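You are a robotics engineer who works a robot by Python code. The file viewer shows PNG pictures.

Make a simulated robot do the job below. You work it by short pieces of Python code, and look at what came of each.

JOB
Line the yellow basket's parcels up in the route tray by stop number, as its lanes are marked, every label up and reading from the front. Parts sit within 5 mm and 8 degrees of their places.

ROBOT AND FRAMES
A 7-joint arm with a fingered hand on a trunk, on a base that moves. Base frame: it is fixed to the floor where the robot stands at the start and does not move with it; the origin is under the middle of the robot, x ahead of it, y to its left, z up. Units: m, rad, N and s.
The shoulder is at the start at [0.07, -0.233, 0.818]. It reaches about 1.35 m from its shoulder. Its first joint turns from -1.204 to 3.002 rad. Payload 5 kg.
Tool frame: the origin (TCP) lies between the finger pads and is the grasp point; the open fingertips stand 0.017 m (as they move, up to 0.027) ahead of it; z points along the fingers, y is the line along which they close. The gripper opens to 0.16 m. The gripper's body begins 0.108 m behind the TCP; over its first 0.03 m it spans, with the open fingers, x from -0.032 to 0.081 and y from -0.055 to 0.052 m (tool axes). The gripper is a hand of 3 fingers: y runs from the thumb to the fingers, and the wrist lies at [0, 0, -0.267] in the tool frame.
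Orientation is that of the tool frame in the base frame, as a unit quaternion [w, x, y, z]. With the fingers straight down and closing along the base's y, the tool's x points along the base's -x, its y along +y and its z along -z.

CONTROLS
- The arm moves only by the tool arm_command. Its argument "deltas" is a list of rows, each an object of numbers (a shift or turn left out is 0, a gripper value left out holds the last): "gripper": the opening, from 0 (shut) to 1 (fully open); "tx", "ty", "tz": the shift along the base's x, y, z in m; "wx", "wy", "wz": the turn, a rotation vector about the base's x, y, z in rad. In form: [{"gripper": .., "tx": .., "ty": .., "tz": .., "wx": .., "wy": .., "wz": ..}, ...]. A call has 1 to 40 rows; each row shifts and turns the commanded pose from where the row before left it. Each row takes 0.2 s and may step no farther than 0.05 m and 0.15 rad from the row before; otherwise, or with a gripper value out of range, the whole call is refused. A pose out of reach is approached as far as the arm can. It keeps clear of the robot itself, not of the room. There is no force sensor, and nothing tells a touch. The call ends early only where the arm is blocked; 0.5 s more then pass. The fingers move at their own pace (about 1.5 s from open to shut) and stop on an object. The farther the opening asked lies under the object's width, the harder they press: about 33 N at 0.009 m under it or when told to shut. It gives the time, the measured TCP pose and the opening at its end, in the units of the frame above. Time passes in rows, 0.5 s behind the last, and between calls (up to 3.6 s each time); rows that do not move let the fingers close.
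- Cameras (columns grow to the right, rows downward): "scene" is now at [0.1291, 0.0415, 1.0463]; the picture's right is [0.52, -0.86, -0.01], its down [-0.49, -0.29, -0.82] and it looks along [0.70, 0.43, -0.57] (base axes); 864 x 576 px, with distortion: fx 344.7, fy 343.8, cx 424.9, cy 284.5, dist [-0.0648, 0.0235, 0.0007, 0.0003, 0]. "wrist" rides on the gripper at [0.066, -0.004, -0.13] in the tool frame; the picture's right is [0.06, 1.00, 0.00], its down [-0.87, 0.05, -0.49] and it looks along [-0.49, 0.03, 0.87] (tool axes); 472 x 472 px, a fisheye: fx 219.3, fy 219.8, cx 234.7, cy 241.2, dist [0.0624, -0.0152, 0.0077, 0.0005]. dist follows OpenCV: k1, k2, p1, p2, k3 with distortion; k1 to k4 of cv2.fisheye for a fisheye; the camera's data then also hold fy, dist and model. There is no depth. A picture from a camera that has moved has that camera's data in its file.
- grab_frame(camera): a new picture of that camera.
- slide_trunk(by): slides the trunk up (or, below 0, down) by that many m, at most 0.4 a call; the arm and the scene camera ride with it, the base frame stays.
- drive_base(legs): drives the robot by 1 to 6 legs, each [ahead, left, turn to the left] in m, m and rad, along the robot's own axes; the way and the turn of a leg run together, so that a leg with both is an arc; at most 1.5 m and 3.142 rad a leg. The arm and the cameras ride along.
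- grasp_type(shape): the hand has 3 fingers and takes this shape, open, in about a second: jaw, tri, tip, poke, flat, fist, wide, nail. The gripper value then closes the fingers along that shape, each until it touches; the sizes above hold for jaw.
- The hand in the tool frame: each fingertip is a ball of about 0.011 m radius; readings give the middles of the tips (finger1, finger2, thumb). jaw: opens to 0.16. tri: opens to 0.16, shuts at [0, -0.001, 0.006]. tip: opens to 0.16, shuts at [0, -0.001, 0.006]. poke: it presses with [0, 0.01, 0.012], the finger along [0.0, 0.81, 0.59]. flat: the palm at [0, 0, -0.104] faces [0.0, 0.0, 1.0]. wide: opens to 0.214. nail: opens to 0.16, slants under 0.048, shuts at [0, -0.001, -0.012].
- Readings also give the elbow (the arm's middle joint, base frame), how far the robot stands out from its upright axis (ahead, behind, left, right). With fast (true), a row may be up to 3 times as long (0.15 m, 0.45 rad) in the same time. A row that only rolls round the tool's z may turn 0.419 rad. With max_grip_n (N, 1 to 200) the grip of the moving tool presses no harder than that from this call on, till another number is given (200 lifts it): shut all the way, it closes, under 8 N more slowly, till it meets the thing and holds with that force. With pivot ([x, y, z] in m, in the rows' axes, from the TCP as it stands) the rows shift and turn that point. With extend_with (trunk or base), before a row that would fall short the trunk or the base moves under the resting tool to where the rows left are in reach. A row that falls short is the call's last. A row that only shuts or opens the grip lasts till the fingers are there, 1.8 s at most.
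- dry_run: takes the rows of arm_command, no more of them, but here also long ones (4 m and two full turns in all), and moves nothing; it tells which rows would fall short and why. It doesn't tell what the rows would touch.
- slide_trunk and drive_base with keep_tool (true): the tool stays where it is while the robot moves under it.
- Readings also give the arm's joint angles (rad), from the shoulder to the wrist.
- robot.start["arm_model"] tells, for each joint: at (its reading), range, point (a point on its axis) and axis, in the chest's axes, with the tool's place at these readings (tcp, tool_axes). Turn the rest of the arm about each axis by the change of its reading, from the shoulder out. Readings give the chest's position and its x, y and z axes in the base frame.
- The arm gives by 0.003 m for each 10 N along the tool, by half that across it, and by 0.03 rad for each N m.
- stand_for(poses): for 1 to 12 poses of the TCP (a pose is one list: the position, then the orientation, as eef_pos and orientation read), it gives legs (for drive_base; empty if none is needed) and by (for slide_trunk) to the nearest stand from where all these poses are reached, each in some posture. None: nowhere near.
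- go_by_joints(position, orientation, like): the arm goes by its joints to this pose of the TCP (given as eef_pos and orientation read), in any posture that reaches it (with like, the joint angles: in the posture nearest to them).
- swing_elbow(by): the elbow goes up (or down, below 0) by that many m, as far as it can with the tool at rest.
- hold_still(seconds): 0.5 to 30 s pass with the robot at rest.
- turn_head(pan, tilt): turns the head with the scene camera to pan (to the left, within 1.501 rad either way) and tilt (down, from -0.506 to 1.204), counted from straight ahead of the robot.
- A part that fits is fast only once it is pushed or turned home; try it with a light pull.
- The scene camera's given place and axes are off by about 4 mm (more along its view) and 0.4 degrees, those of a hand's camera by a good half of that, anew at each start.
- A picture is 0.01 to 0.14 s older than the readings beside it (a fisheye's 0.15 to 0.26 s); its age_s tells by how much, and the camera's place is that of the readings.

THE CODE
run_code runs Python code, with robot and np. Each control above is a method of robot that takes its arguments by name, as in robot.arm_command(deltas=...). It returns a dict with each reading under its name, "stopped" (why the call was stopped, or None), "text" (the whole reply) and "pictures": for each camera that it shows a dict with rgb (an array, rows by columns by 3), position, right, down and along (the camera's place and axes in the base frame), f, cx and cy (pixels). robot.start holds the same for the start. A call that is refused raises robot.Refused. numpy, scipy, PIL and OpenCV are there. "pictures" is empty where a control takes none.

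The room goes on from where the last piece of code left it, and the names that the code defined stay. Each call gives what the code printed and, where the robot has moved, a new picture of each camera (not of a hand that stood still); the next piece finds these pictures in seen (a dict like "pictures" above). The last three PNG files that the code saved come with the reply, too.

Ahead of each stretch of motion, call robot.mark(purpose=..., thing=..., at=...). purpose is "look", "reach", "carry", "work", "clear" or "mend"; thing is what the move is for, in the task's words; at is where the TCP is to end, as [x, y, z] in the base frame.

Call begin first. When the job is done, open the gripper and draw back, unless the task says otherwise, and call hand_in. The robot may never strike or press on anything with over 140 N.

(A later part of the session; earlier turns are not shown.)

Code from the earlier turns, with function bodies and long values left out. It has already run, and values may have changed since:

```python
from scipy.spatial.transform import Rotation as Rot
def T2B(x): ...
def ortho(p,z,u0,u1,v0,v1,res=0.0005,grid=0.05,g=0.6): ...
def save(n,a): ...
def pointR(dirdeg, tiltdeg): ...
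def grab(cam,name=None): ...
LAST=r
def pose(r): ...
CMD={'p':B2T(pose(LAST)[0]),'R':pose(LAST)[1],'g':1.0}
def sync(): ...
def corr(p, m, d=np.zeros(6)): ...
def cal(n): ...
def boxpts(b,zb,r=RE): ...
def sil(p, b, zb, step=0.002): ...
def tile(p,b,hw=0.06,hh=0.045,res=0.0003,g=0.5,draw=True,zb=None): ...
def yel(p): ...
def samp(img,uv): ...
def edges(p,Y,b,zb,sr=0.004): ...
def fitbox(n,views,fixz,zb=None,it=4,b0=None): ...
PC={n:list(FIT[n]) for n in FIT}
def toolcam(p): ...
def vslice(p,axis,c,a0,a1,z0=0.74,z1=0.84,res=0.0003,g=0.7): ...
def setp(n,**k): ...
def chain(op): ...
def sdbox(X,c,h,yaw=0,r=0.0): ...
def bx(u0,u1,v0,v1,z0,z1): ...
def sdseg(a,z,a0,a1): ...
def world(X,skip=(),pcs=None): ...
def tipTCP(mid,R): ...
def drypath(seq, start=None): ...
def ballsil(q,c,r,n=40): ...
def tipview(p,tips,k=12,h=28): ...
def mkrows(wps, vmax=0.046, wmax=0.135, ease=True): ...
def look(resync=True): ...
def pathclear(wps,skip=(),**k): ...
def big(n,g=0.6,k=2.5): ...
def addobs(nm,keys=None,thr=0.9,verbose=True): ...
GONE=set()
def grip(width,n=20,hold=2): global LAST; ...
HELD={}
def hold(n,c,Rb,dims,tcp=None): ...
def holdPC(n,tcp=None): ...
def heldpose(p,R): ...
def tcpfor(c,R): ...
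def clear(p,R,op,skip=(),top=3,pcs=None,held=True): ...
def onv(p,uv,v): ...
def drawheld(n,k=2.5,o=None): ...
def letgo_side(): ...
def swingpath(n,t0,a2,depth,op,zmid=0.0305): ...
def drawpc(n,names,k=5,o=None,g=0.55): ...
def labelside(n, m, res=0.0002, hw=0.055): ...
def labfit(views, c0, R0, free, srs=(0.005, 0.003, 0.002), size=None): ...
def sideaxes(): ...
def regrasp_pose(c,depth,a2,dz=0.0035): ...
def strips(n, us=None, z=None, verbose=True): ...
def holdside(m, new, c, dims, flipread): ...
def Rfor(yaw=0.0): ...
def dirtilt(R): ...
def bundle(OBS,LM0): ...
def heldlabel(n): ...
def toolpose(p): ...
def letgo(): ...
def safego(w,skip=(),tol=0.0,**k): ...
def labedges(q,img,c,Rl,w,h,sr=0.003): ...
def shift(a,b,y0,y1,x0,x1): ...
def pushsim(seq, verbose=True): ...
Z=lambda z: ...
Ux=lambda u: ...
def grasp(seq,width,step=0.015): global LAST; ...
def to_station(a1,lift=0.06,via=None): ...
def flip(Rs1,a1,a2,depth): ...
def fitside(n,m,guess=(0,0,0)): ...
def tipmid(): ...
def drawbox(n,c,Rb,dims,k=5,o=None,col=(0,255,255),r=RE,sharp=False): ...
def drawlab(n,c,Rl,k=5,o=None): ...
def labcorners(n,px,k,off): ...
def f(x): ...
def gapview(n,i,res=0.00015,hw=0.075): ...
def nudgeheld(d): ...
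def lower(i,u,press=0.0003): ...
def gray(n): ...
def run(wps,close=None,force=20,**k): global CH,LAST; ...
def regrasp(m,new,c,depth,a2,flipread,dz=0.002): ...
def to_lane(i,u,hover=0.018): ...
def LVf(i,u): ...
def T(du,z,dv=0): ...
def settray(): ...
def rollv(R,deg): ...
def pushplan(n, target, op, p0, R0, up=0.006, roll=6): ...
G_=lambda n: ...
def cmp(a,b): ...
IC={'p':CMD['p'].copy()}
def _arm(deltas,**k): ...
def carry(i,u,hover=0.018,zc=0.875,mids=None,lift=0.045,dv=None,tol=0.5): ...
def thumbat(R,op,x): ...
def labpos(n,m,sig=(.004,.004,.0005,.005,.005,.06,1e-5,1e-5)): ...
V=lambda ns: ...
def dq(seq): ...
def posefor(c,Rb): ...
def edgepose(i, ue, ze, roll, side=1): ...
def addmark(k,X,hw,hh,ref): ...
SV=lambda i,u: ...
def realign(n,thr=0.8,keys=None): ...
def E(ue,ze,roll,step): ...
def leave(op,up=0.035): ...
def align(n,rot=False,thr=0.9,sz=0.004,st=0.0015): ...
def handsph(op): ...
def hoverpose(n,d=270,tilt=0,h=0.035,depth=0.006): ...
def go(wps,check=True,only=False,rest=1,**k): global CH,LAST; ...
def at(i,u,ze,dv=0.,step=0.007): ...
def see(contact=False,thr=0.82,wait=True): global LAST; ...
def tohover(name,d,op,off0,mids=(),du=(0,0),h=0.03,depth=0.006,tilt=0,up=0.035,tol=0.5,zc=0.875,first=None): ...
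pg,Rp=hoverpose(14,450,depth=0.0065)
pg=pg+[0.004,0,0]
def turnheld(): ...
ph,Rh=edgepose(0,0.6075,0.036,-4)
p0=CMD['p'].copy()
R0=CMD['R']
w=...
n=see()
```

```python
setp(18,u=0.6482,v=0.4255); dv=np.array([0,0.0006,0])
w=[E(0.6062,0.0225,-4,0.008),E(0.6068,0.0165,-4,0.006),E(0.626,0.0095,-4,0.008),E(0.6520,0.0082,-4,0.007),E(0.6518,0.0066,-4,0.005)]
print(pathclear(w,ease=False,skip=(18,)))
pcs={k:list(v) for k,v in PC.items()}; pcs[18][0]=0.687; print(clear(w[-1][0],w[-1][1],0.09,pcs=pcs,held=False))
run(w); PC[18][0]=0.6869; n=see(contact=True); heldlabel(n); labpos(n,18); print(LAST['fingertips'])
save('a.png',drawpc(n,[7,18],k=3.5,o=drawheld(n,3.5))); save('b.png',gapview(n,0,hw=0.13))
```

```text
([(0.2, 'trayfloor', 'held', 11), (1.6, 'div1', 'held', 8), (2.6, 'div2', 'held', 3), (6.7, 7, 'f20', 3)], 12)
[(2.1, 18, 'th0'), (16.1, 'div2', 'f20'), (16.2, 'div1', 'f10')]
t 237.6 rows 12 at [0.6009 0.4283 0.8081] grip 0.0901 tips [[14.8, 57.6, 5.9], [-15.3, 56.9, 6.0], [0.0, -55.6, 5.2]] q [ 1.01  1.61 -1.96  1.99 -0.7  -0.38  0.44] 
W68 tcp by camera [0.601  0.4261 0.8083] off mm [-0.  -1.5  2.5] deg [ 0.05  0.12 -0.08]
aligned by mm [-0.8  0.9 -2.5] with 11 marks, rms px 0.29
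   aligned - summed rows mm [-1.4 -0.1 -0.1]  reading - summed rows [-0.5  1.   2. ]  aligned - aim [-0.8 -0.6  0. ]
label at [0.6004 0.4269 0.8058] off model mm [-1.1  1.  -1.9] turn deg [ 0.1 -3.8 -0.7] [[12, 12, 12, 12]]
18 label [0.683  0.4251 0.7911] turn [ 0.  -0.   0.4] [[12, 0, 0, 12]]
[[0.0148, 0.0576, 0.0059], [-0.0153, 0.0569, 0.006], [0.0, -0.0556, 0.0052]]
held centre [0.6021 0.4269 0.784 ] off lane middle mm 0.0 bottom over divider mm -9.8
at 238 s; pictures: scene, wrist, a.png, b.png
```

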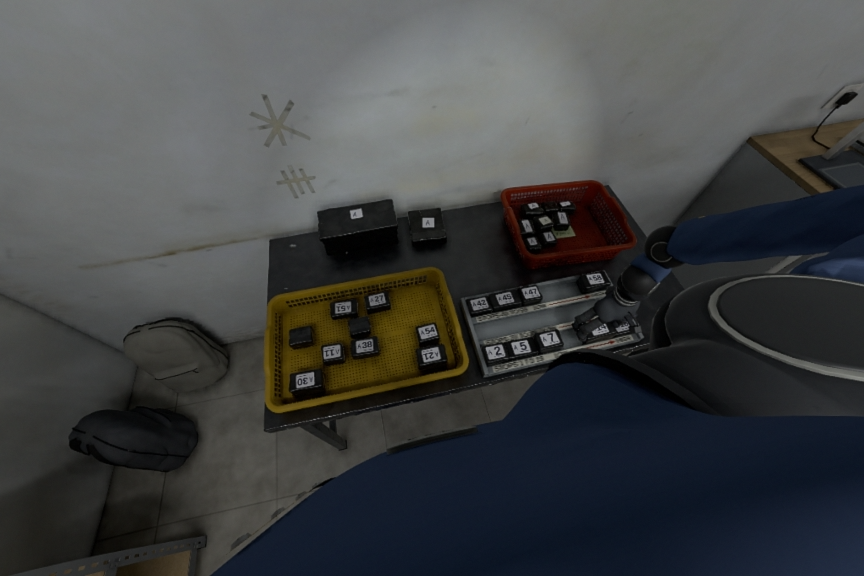

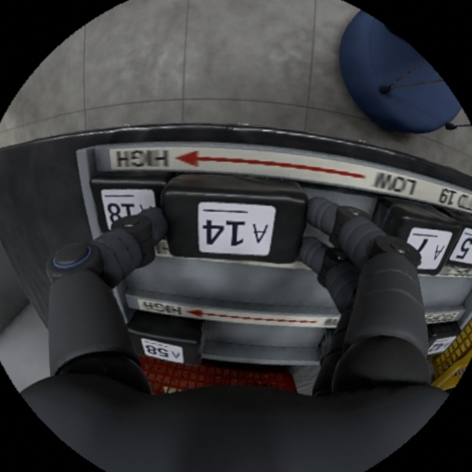

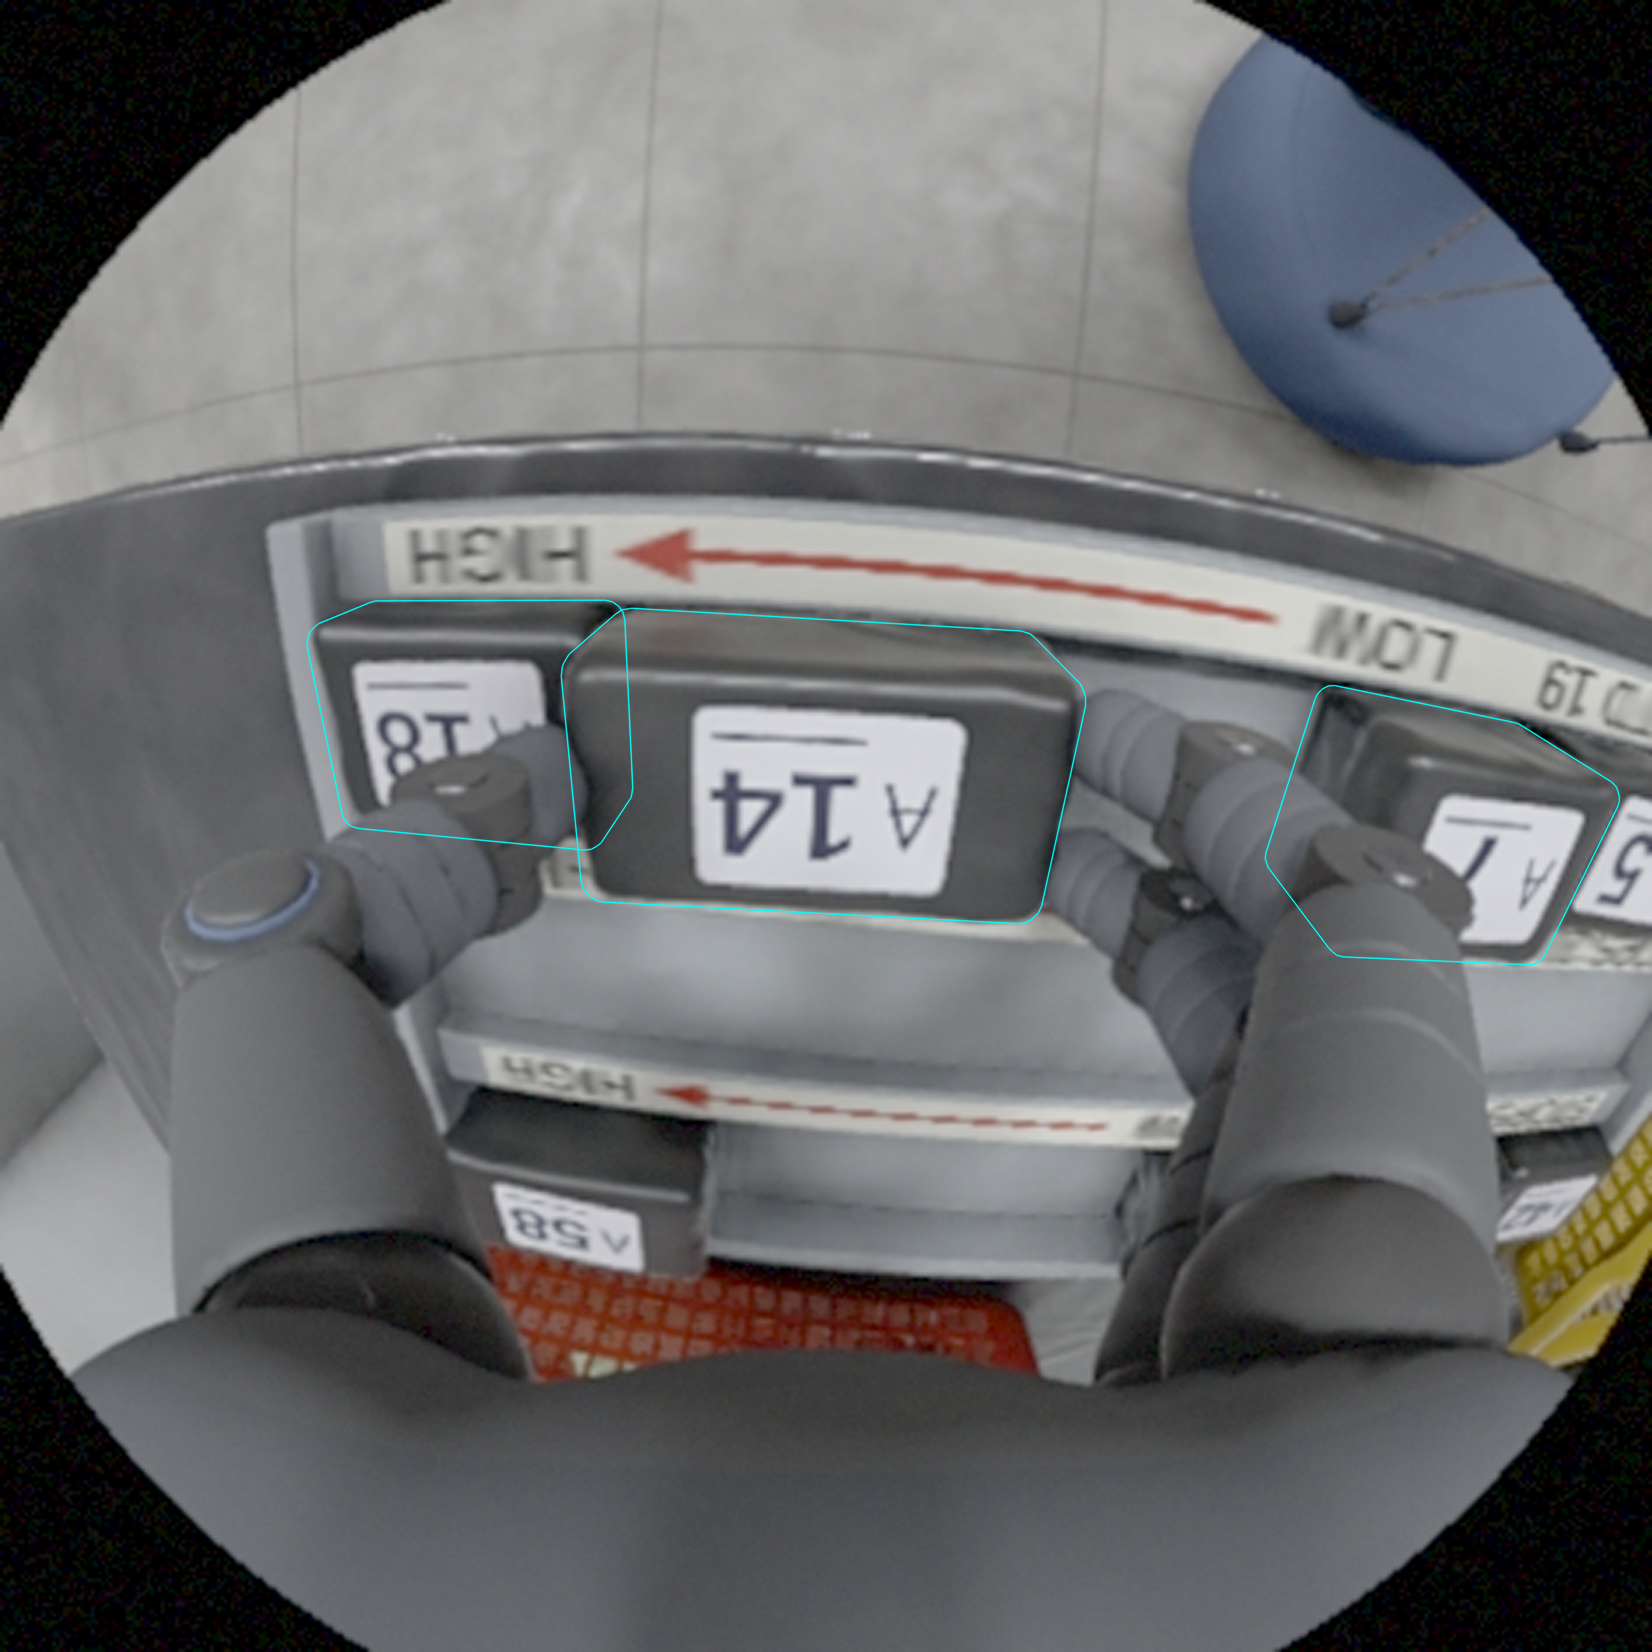

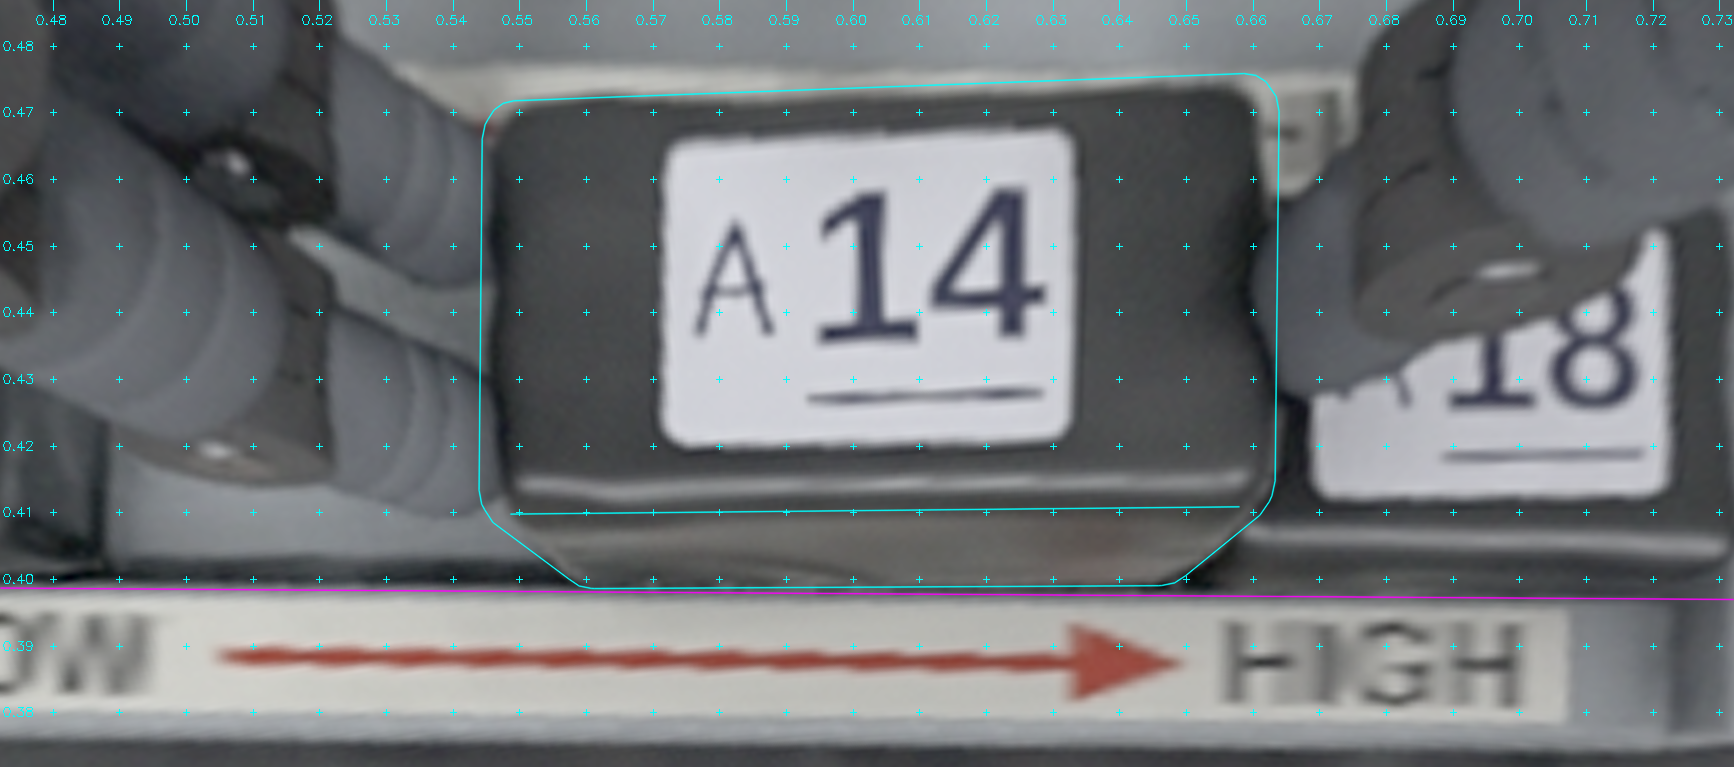

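```python
leave(0.1035); setp(14,u=0.6025,v=0.4269); setp(18,u=0.6845)
n=tohover(11,360,0.066,np.array([0.0012,-0.001,-0.0003]),h=0.036,zc=0.878)
grab('scene','S42'); save('b.png',ortho(cal('S42'),0.795,0.2,0.76,0.36,0.66,res=0.0005,grid=0.05))
save('a.png',drawpc(n,[11,51,30,38,'U1','U2'],k=3.5)); save('c.png',ortho(cal(n),0.7873,-0.24,-0.09,0.48,0.60,res=0.00015,grid=0.01,g=0.5))
```

```text
t 239.3 grip 0.101 tips [[0.015, 0.0618, 0.0074], [-0.015, 0.0618, 0.0067], [0.0, -0.0637, 0.0057]] 
clear ([(4.8, 14, 'f20', 0), (11.4, 18, 'th0', 0), (11.7, 30, 'f20', 22), (23.4, 'div2', 'f20', 0)], 23)
t 245.0 rows 24 at [-0.1677  0.5357  0.8246] err mm [ 1.3 -2.   1.3] deg [-0.2 -0.1 -0.2] grip 0.0656 q [ 1.3   0.23 -1.98  1.79 -1.16 -0.36  0.22] elbow [0.2  0.65 1.36] 
W69 tcp by camera [-0.1692  0.5352  0.8244] off mm [-2.  -1.   1.3] deg [-0.24 -0.05 -0.16]
aligned by mm [ 1.6 -0.5 -0.3] with 3 marks, rms px 0.28
   aligned - summed rows mm [ 0.8 -2.5  0.7]  reading - summed rows [ 0.6 -1.5  1.3]  aligned - aim [-0.4 -1.5  1. ]
at 246 s; pictures: scene, wrist, b.png, a.png, c.png
```

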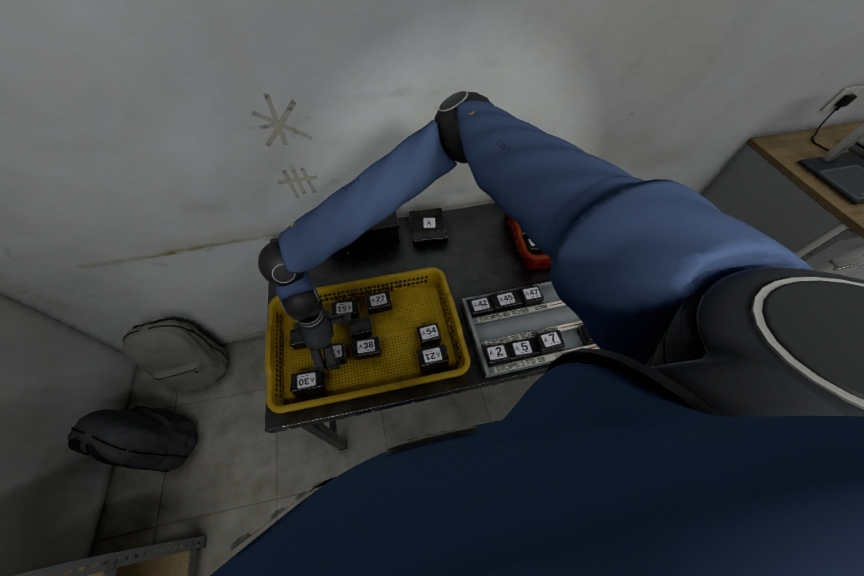

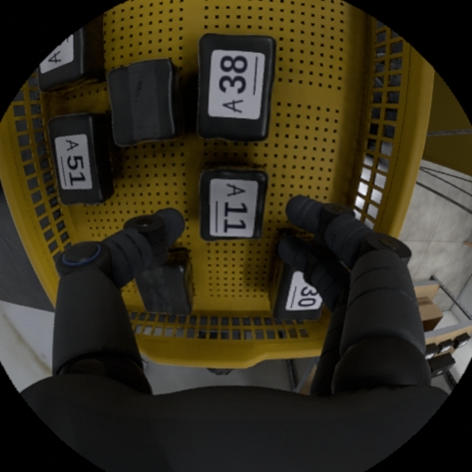

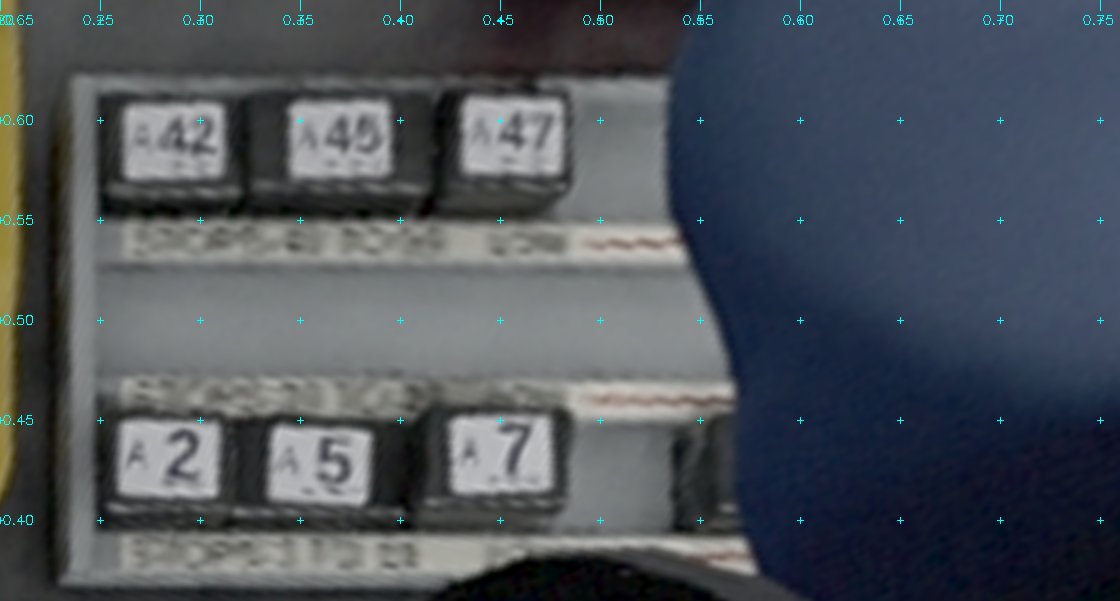

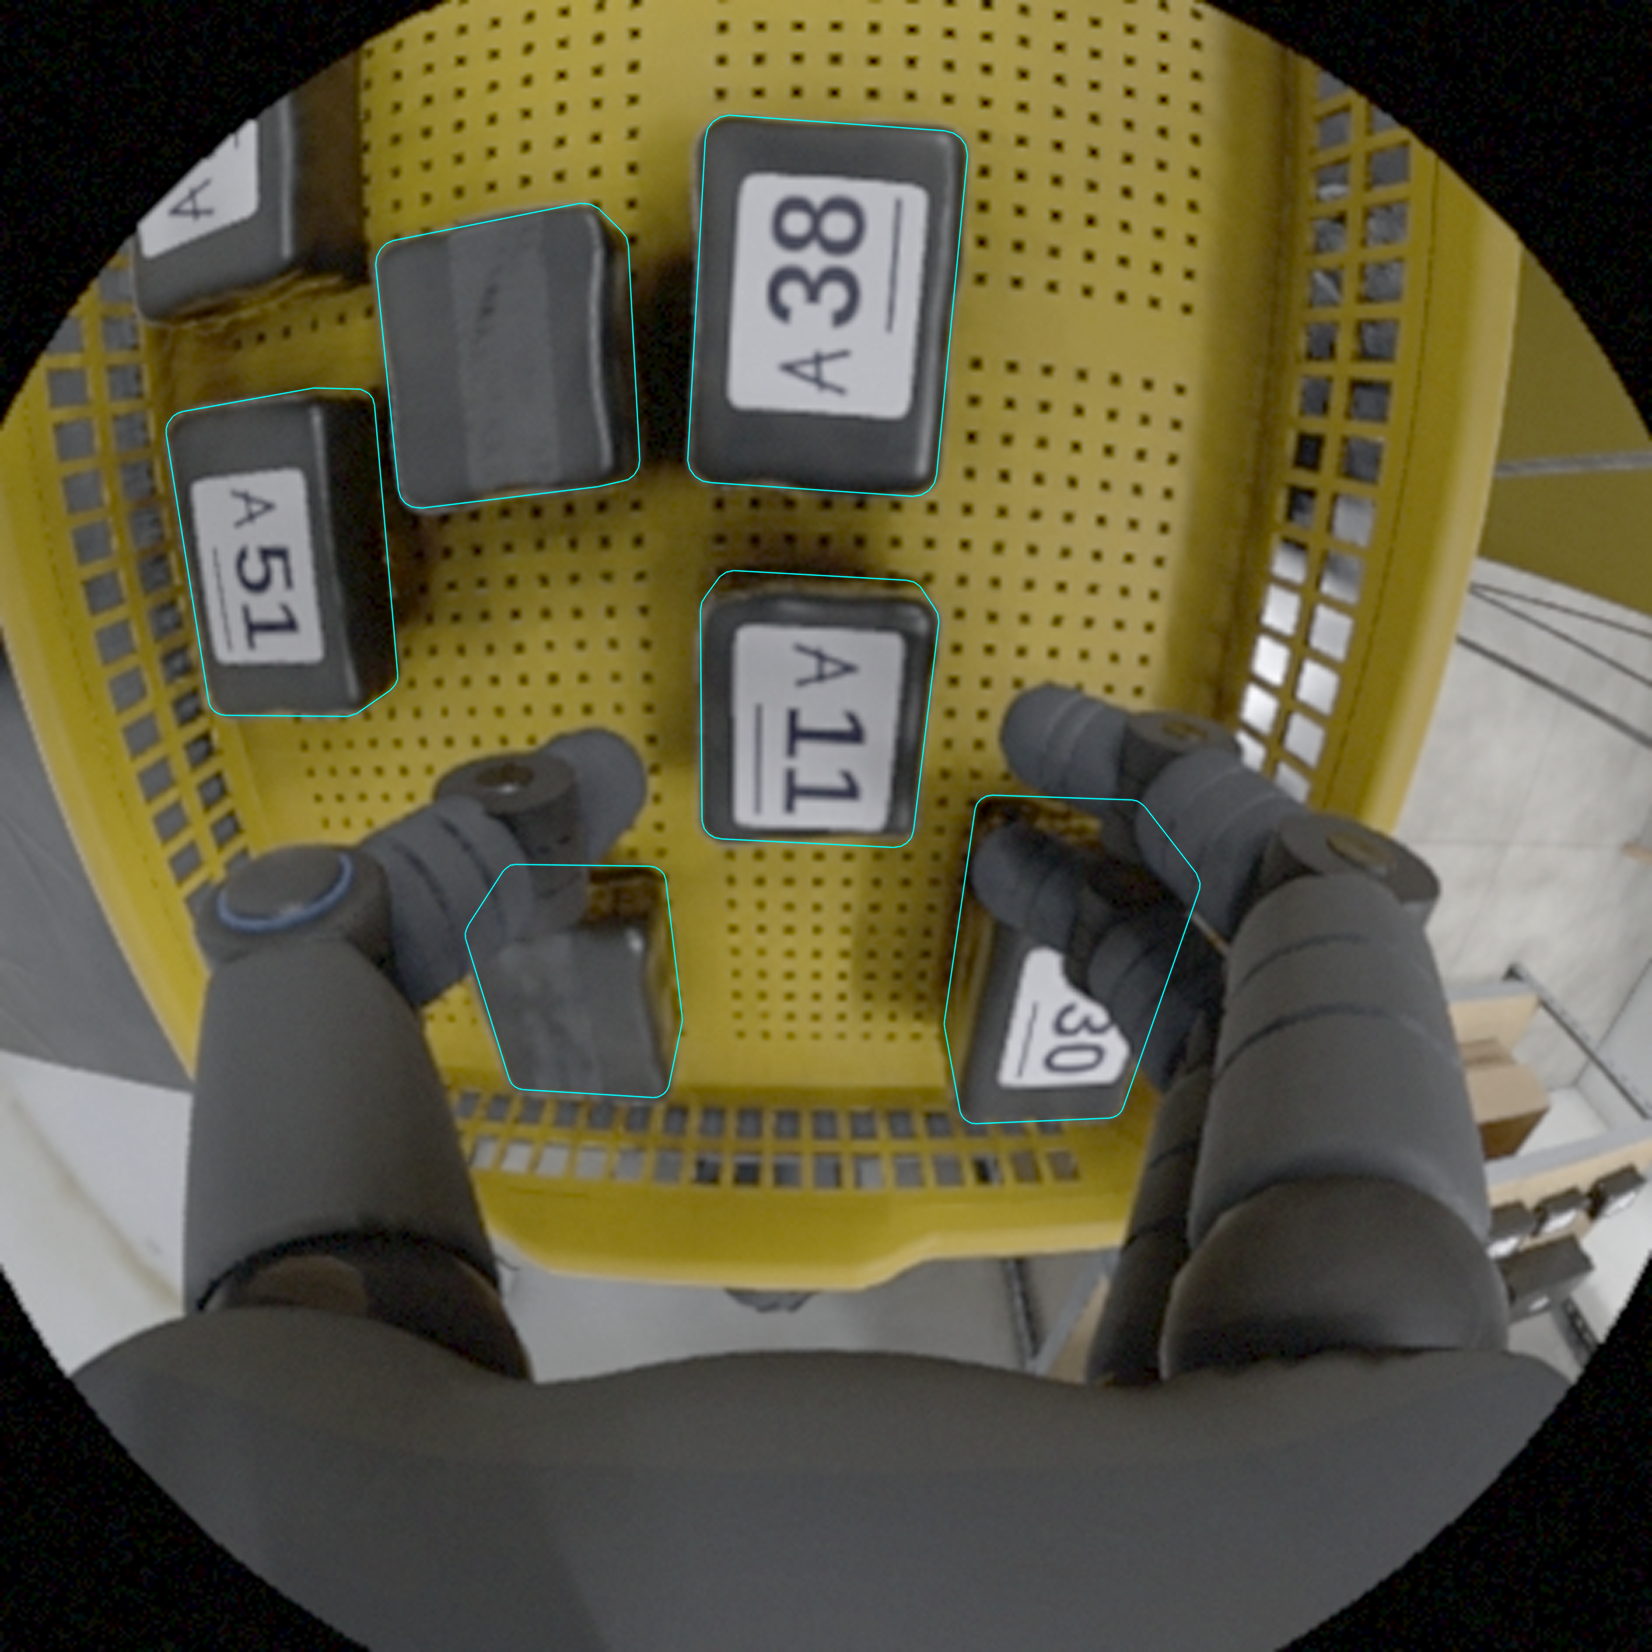

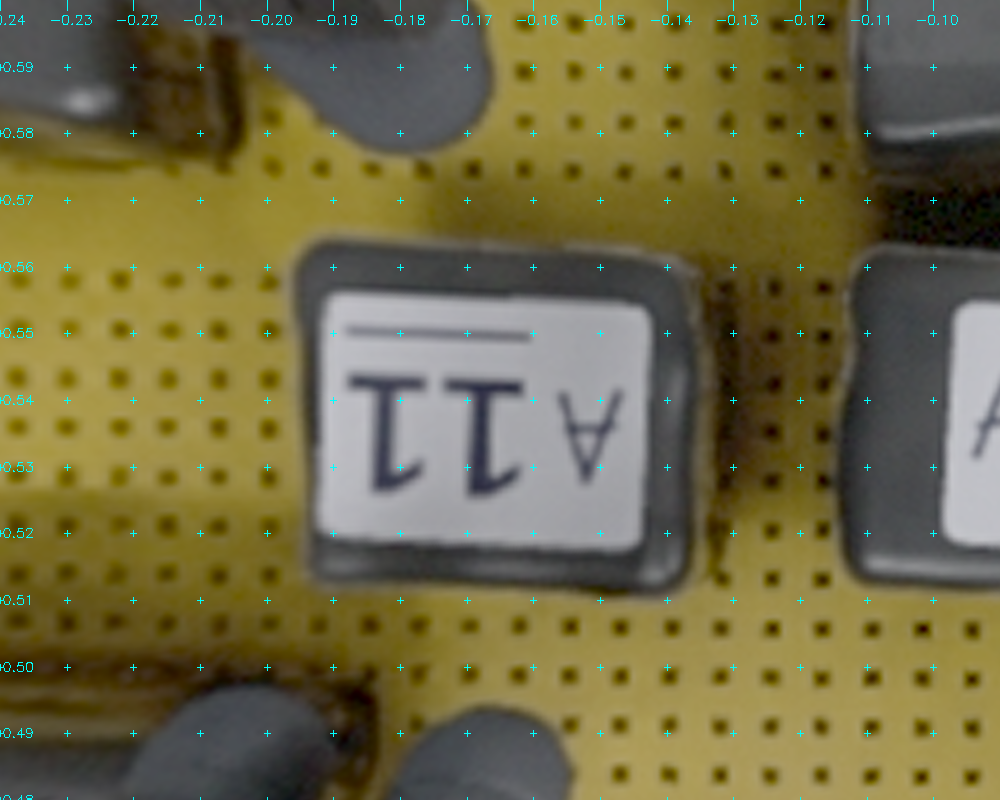

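```python
setp(11,u=-0.1668,v=0.5373,yaw=-2.5,L=0.0615)
pg,Rp=hoverpose(11,360,depth=0.006); pg=pg+[0.0012,0,0]; print(clear(pg,Rp,0.061,top=4),clear(pg+Z(0.012),Rp,0.061,top=2))
assert clear(pg,Rp,0.061,top=1)[0][0]>0.3
robot.mark(purpose='reach',thing='parcel 11',at=T2B(pg).round(3).tolist())
r=run([(pg+Z(0.018),Rp,0.061,0.02),(pg,Rp,None,0.009)],close=0.042); GONE.add(('lab',11))
n=see(wait=False); l0=labpos('W69',11)[0]; l1=labpos(n,11)[0]; PC[11][0]+=l1[0]-l0[0]; PC[11][1]+=l1[1]-l0[1]; holdPC(11)
save('a.png',drawheld(n,3.5)); save('c.png',ortho(cal(n),0.7873,-0.24,-0.09,0.48,0.60,res=0.00015,grid=0.01,g=0.5))
```

```text
[(2.9, 30, 'f21'), (3.7, 11, 'f20'), (16.7, 'bfloor', 'th0'), (19.7, 'table', 'th0')] [(3.6, 30, 'f20'), (6.2, 11, 'f20')]
t 247.6 rows 6 at [-0.1663  0.5382  0.788 ] grip 0.0496 tips [[14.4, 34.7, 6.6], [-15.2, 35.9, 5.8], [-0.2, -34.5, 5.0]] q [ 1.26  0.22 -2.02  1.74 -1.11 -0.38  0.16] 
W70 tcp by camera [-0.1665  0.5371  0.7879] off mm [-0.9  0.8  0.8] deg [ 0.12 -0.06  0.19]
aligned by mm [ 1.2  0.3 -0.4] with 2 marks, rms px 0.17
   aligned - summed rows mm [ 1.1 -1.4  1.2]  reading - summed rows [ 0.1 -0.5  1.6]  aligned - aim [0.3 1.1 0.5]
11 label [-0.1673  0.5369  0.788 ] turn [ 0.  -0.  -2.2] [[12, 12, 12, 12]]
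11 label [-0.1672  0.5387  0.788 ] turn [ 0.1 -0.2 -2.7] [[12, 12, 12, 12]]
held 11 centre in tool mm [-1.5 -1.7 17.4] dims [0.0615 0.053  0.0343]
at 248 s; pictures: scene, wrist, a.png, c.png
```

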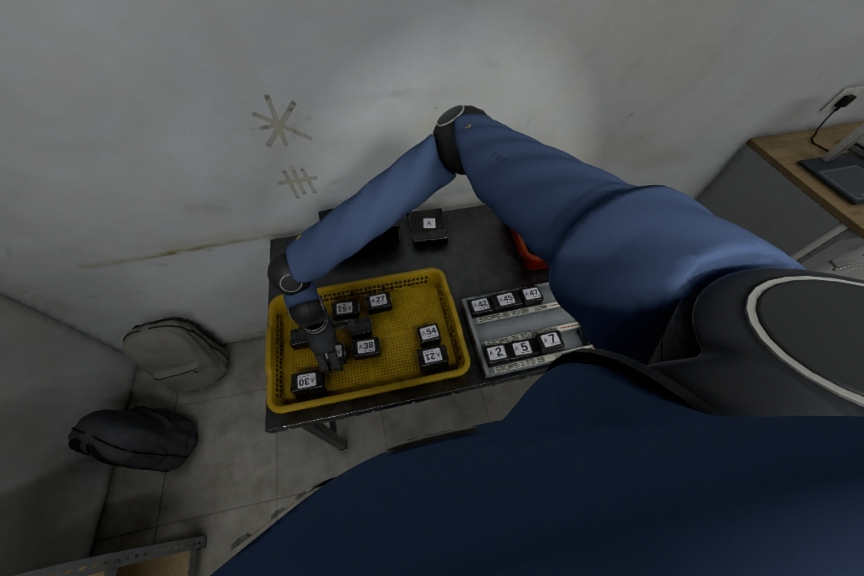

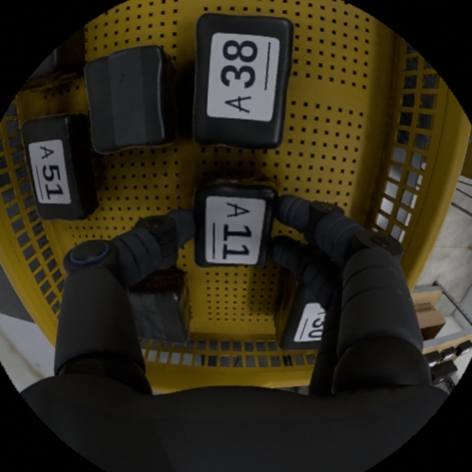

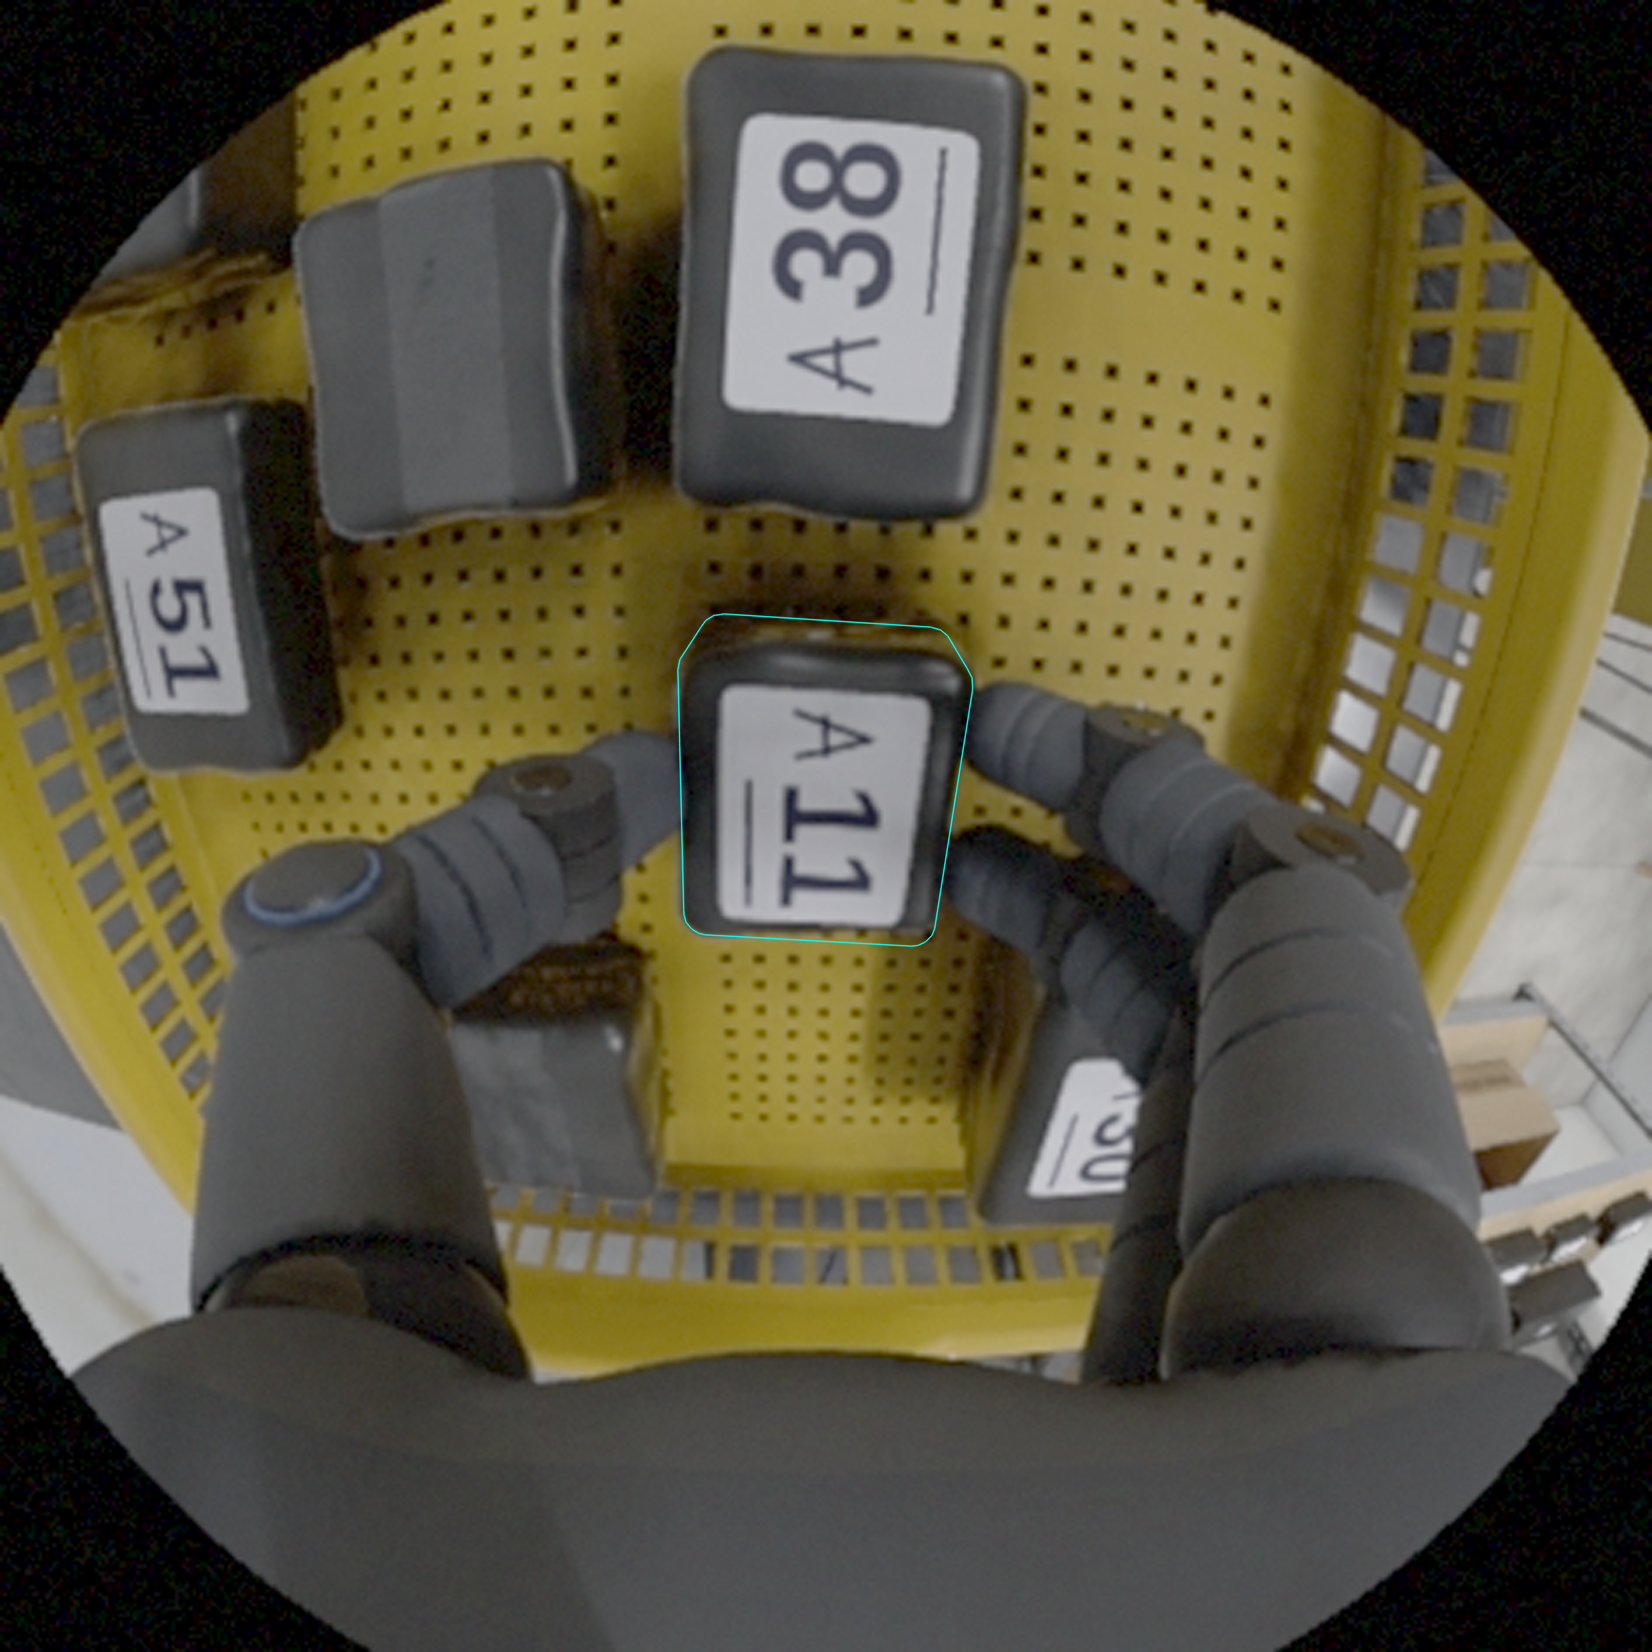

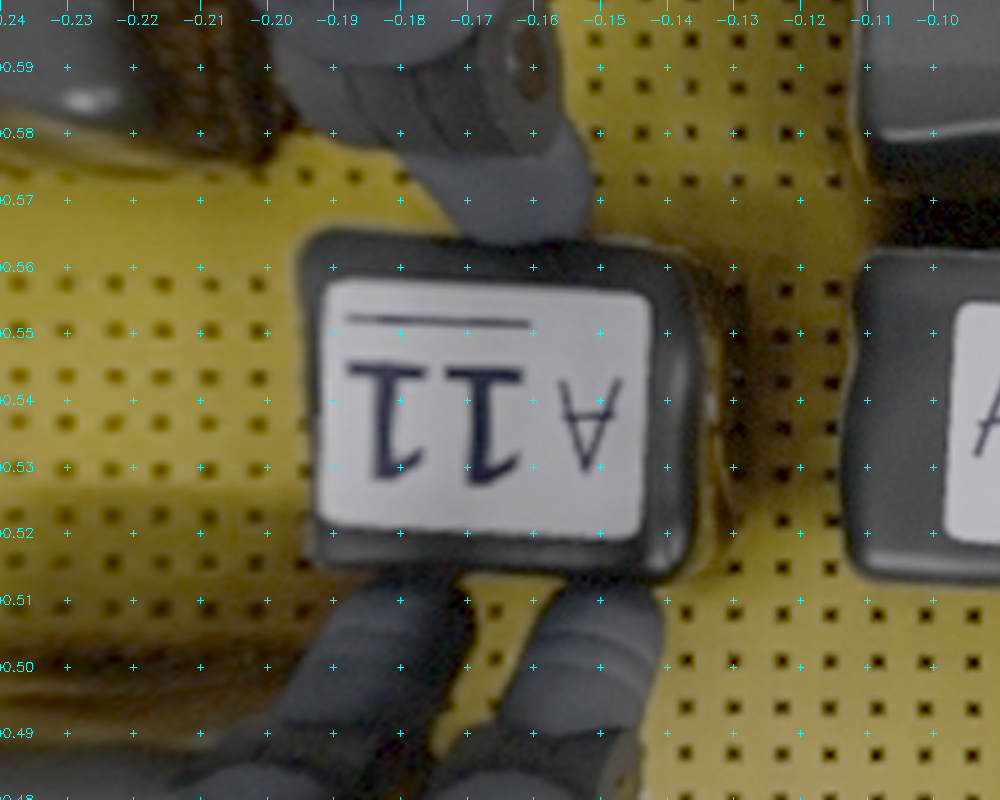

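```python
nudgeheld([0.0005,0,0]); turnheld()
ph,Rh=at(0,0.5196,0.051,0.0008)[:2]; p0=CMD['p'].copy(); R0=CMD['R']; print(ph,dirtilt(Rh))
w=[(p0+[0.003,0,0.05],R0,None,0.028),(p0+[0.04,-0.005,0.092],pointR(350,0),None),((0.2,0.48,0.89),pointR(270,0),None),(ph+[-0.035,0.005,0.035],pointR(186,0),None),(ph+Z(0.014),Rh,None,0.03),(ph,Rh,None,0.015)]
robot.mark(purpose='carry',thing='parcel 11',at=T2B(ph-Z(0.051)).round(3).tolist())
safego(w); n=see(); heldlabel(n); labpos(n,7); labpos(n,14)
save('a.png',drawpc(n,[7,14],k=3.5,o=drawheld(n,3.5))); save('b.png',ortho(cal(n),0.803,0.40,0.66,0.37,0.49,res=0.00016,grid=0.01,g=0.55))
```

```text
[0.5187 0.4299 0.8451] (np.float64(179.8), np.float64(0.1))
clear ([(5.6, 30, 'f20', 0), (9.9, 7, 'held', 28), (12.4, 14, 'held', 28), (12.5, 'bfloor', 'held', 0)], 29)
t 254.7 rows 30 at [0.5174 0.4308 0.8456] err mm [-1.2  0.9  0.5] deg [-0.   0.3 -0. ] grip 0.0494 q [ 1.11  1.61 -1.98  2.12 -0.78 -0.39  2.12] elbow [0.76 0.23 1.49] 
W71 tcp by camera [0.5166 0.4306 0.8438] off mm [-2.1  0.7 -1.3] deg [ 0.11  0.22 -0.06]
aligned by mm [ 0.9  1.7 -0.6] with 15 marks, rms px 0.21
   aligned - summed rows mm [-0.   1.1 -0.7]  reading - summed rows [-0.2 -0.4  1.7]  aligned - aim [-1.1  2.5 -1.9]
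label at [0.5193 0.4317 0.8439] off model mm [1.8 2.8 0.4] turn deg [-0.7  1.  -0.7] [[12, 12, 12, 12]]
7 label [0.4467 0.4299 0.8054] turn [ 0.  -0.   1.1] [[12, 12, 12, 12]]
14 label [0.6012 0.427  0.8023] turn [ 0.  -0.2 -0.9] [[10, 11, 12, 12]]
at 255 s; pictures: scene, wrist, a.png, b.png
```

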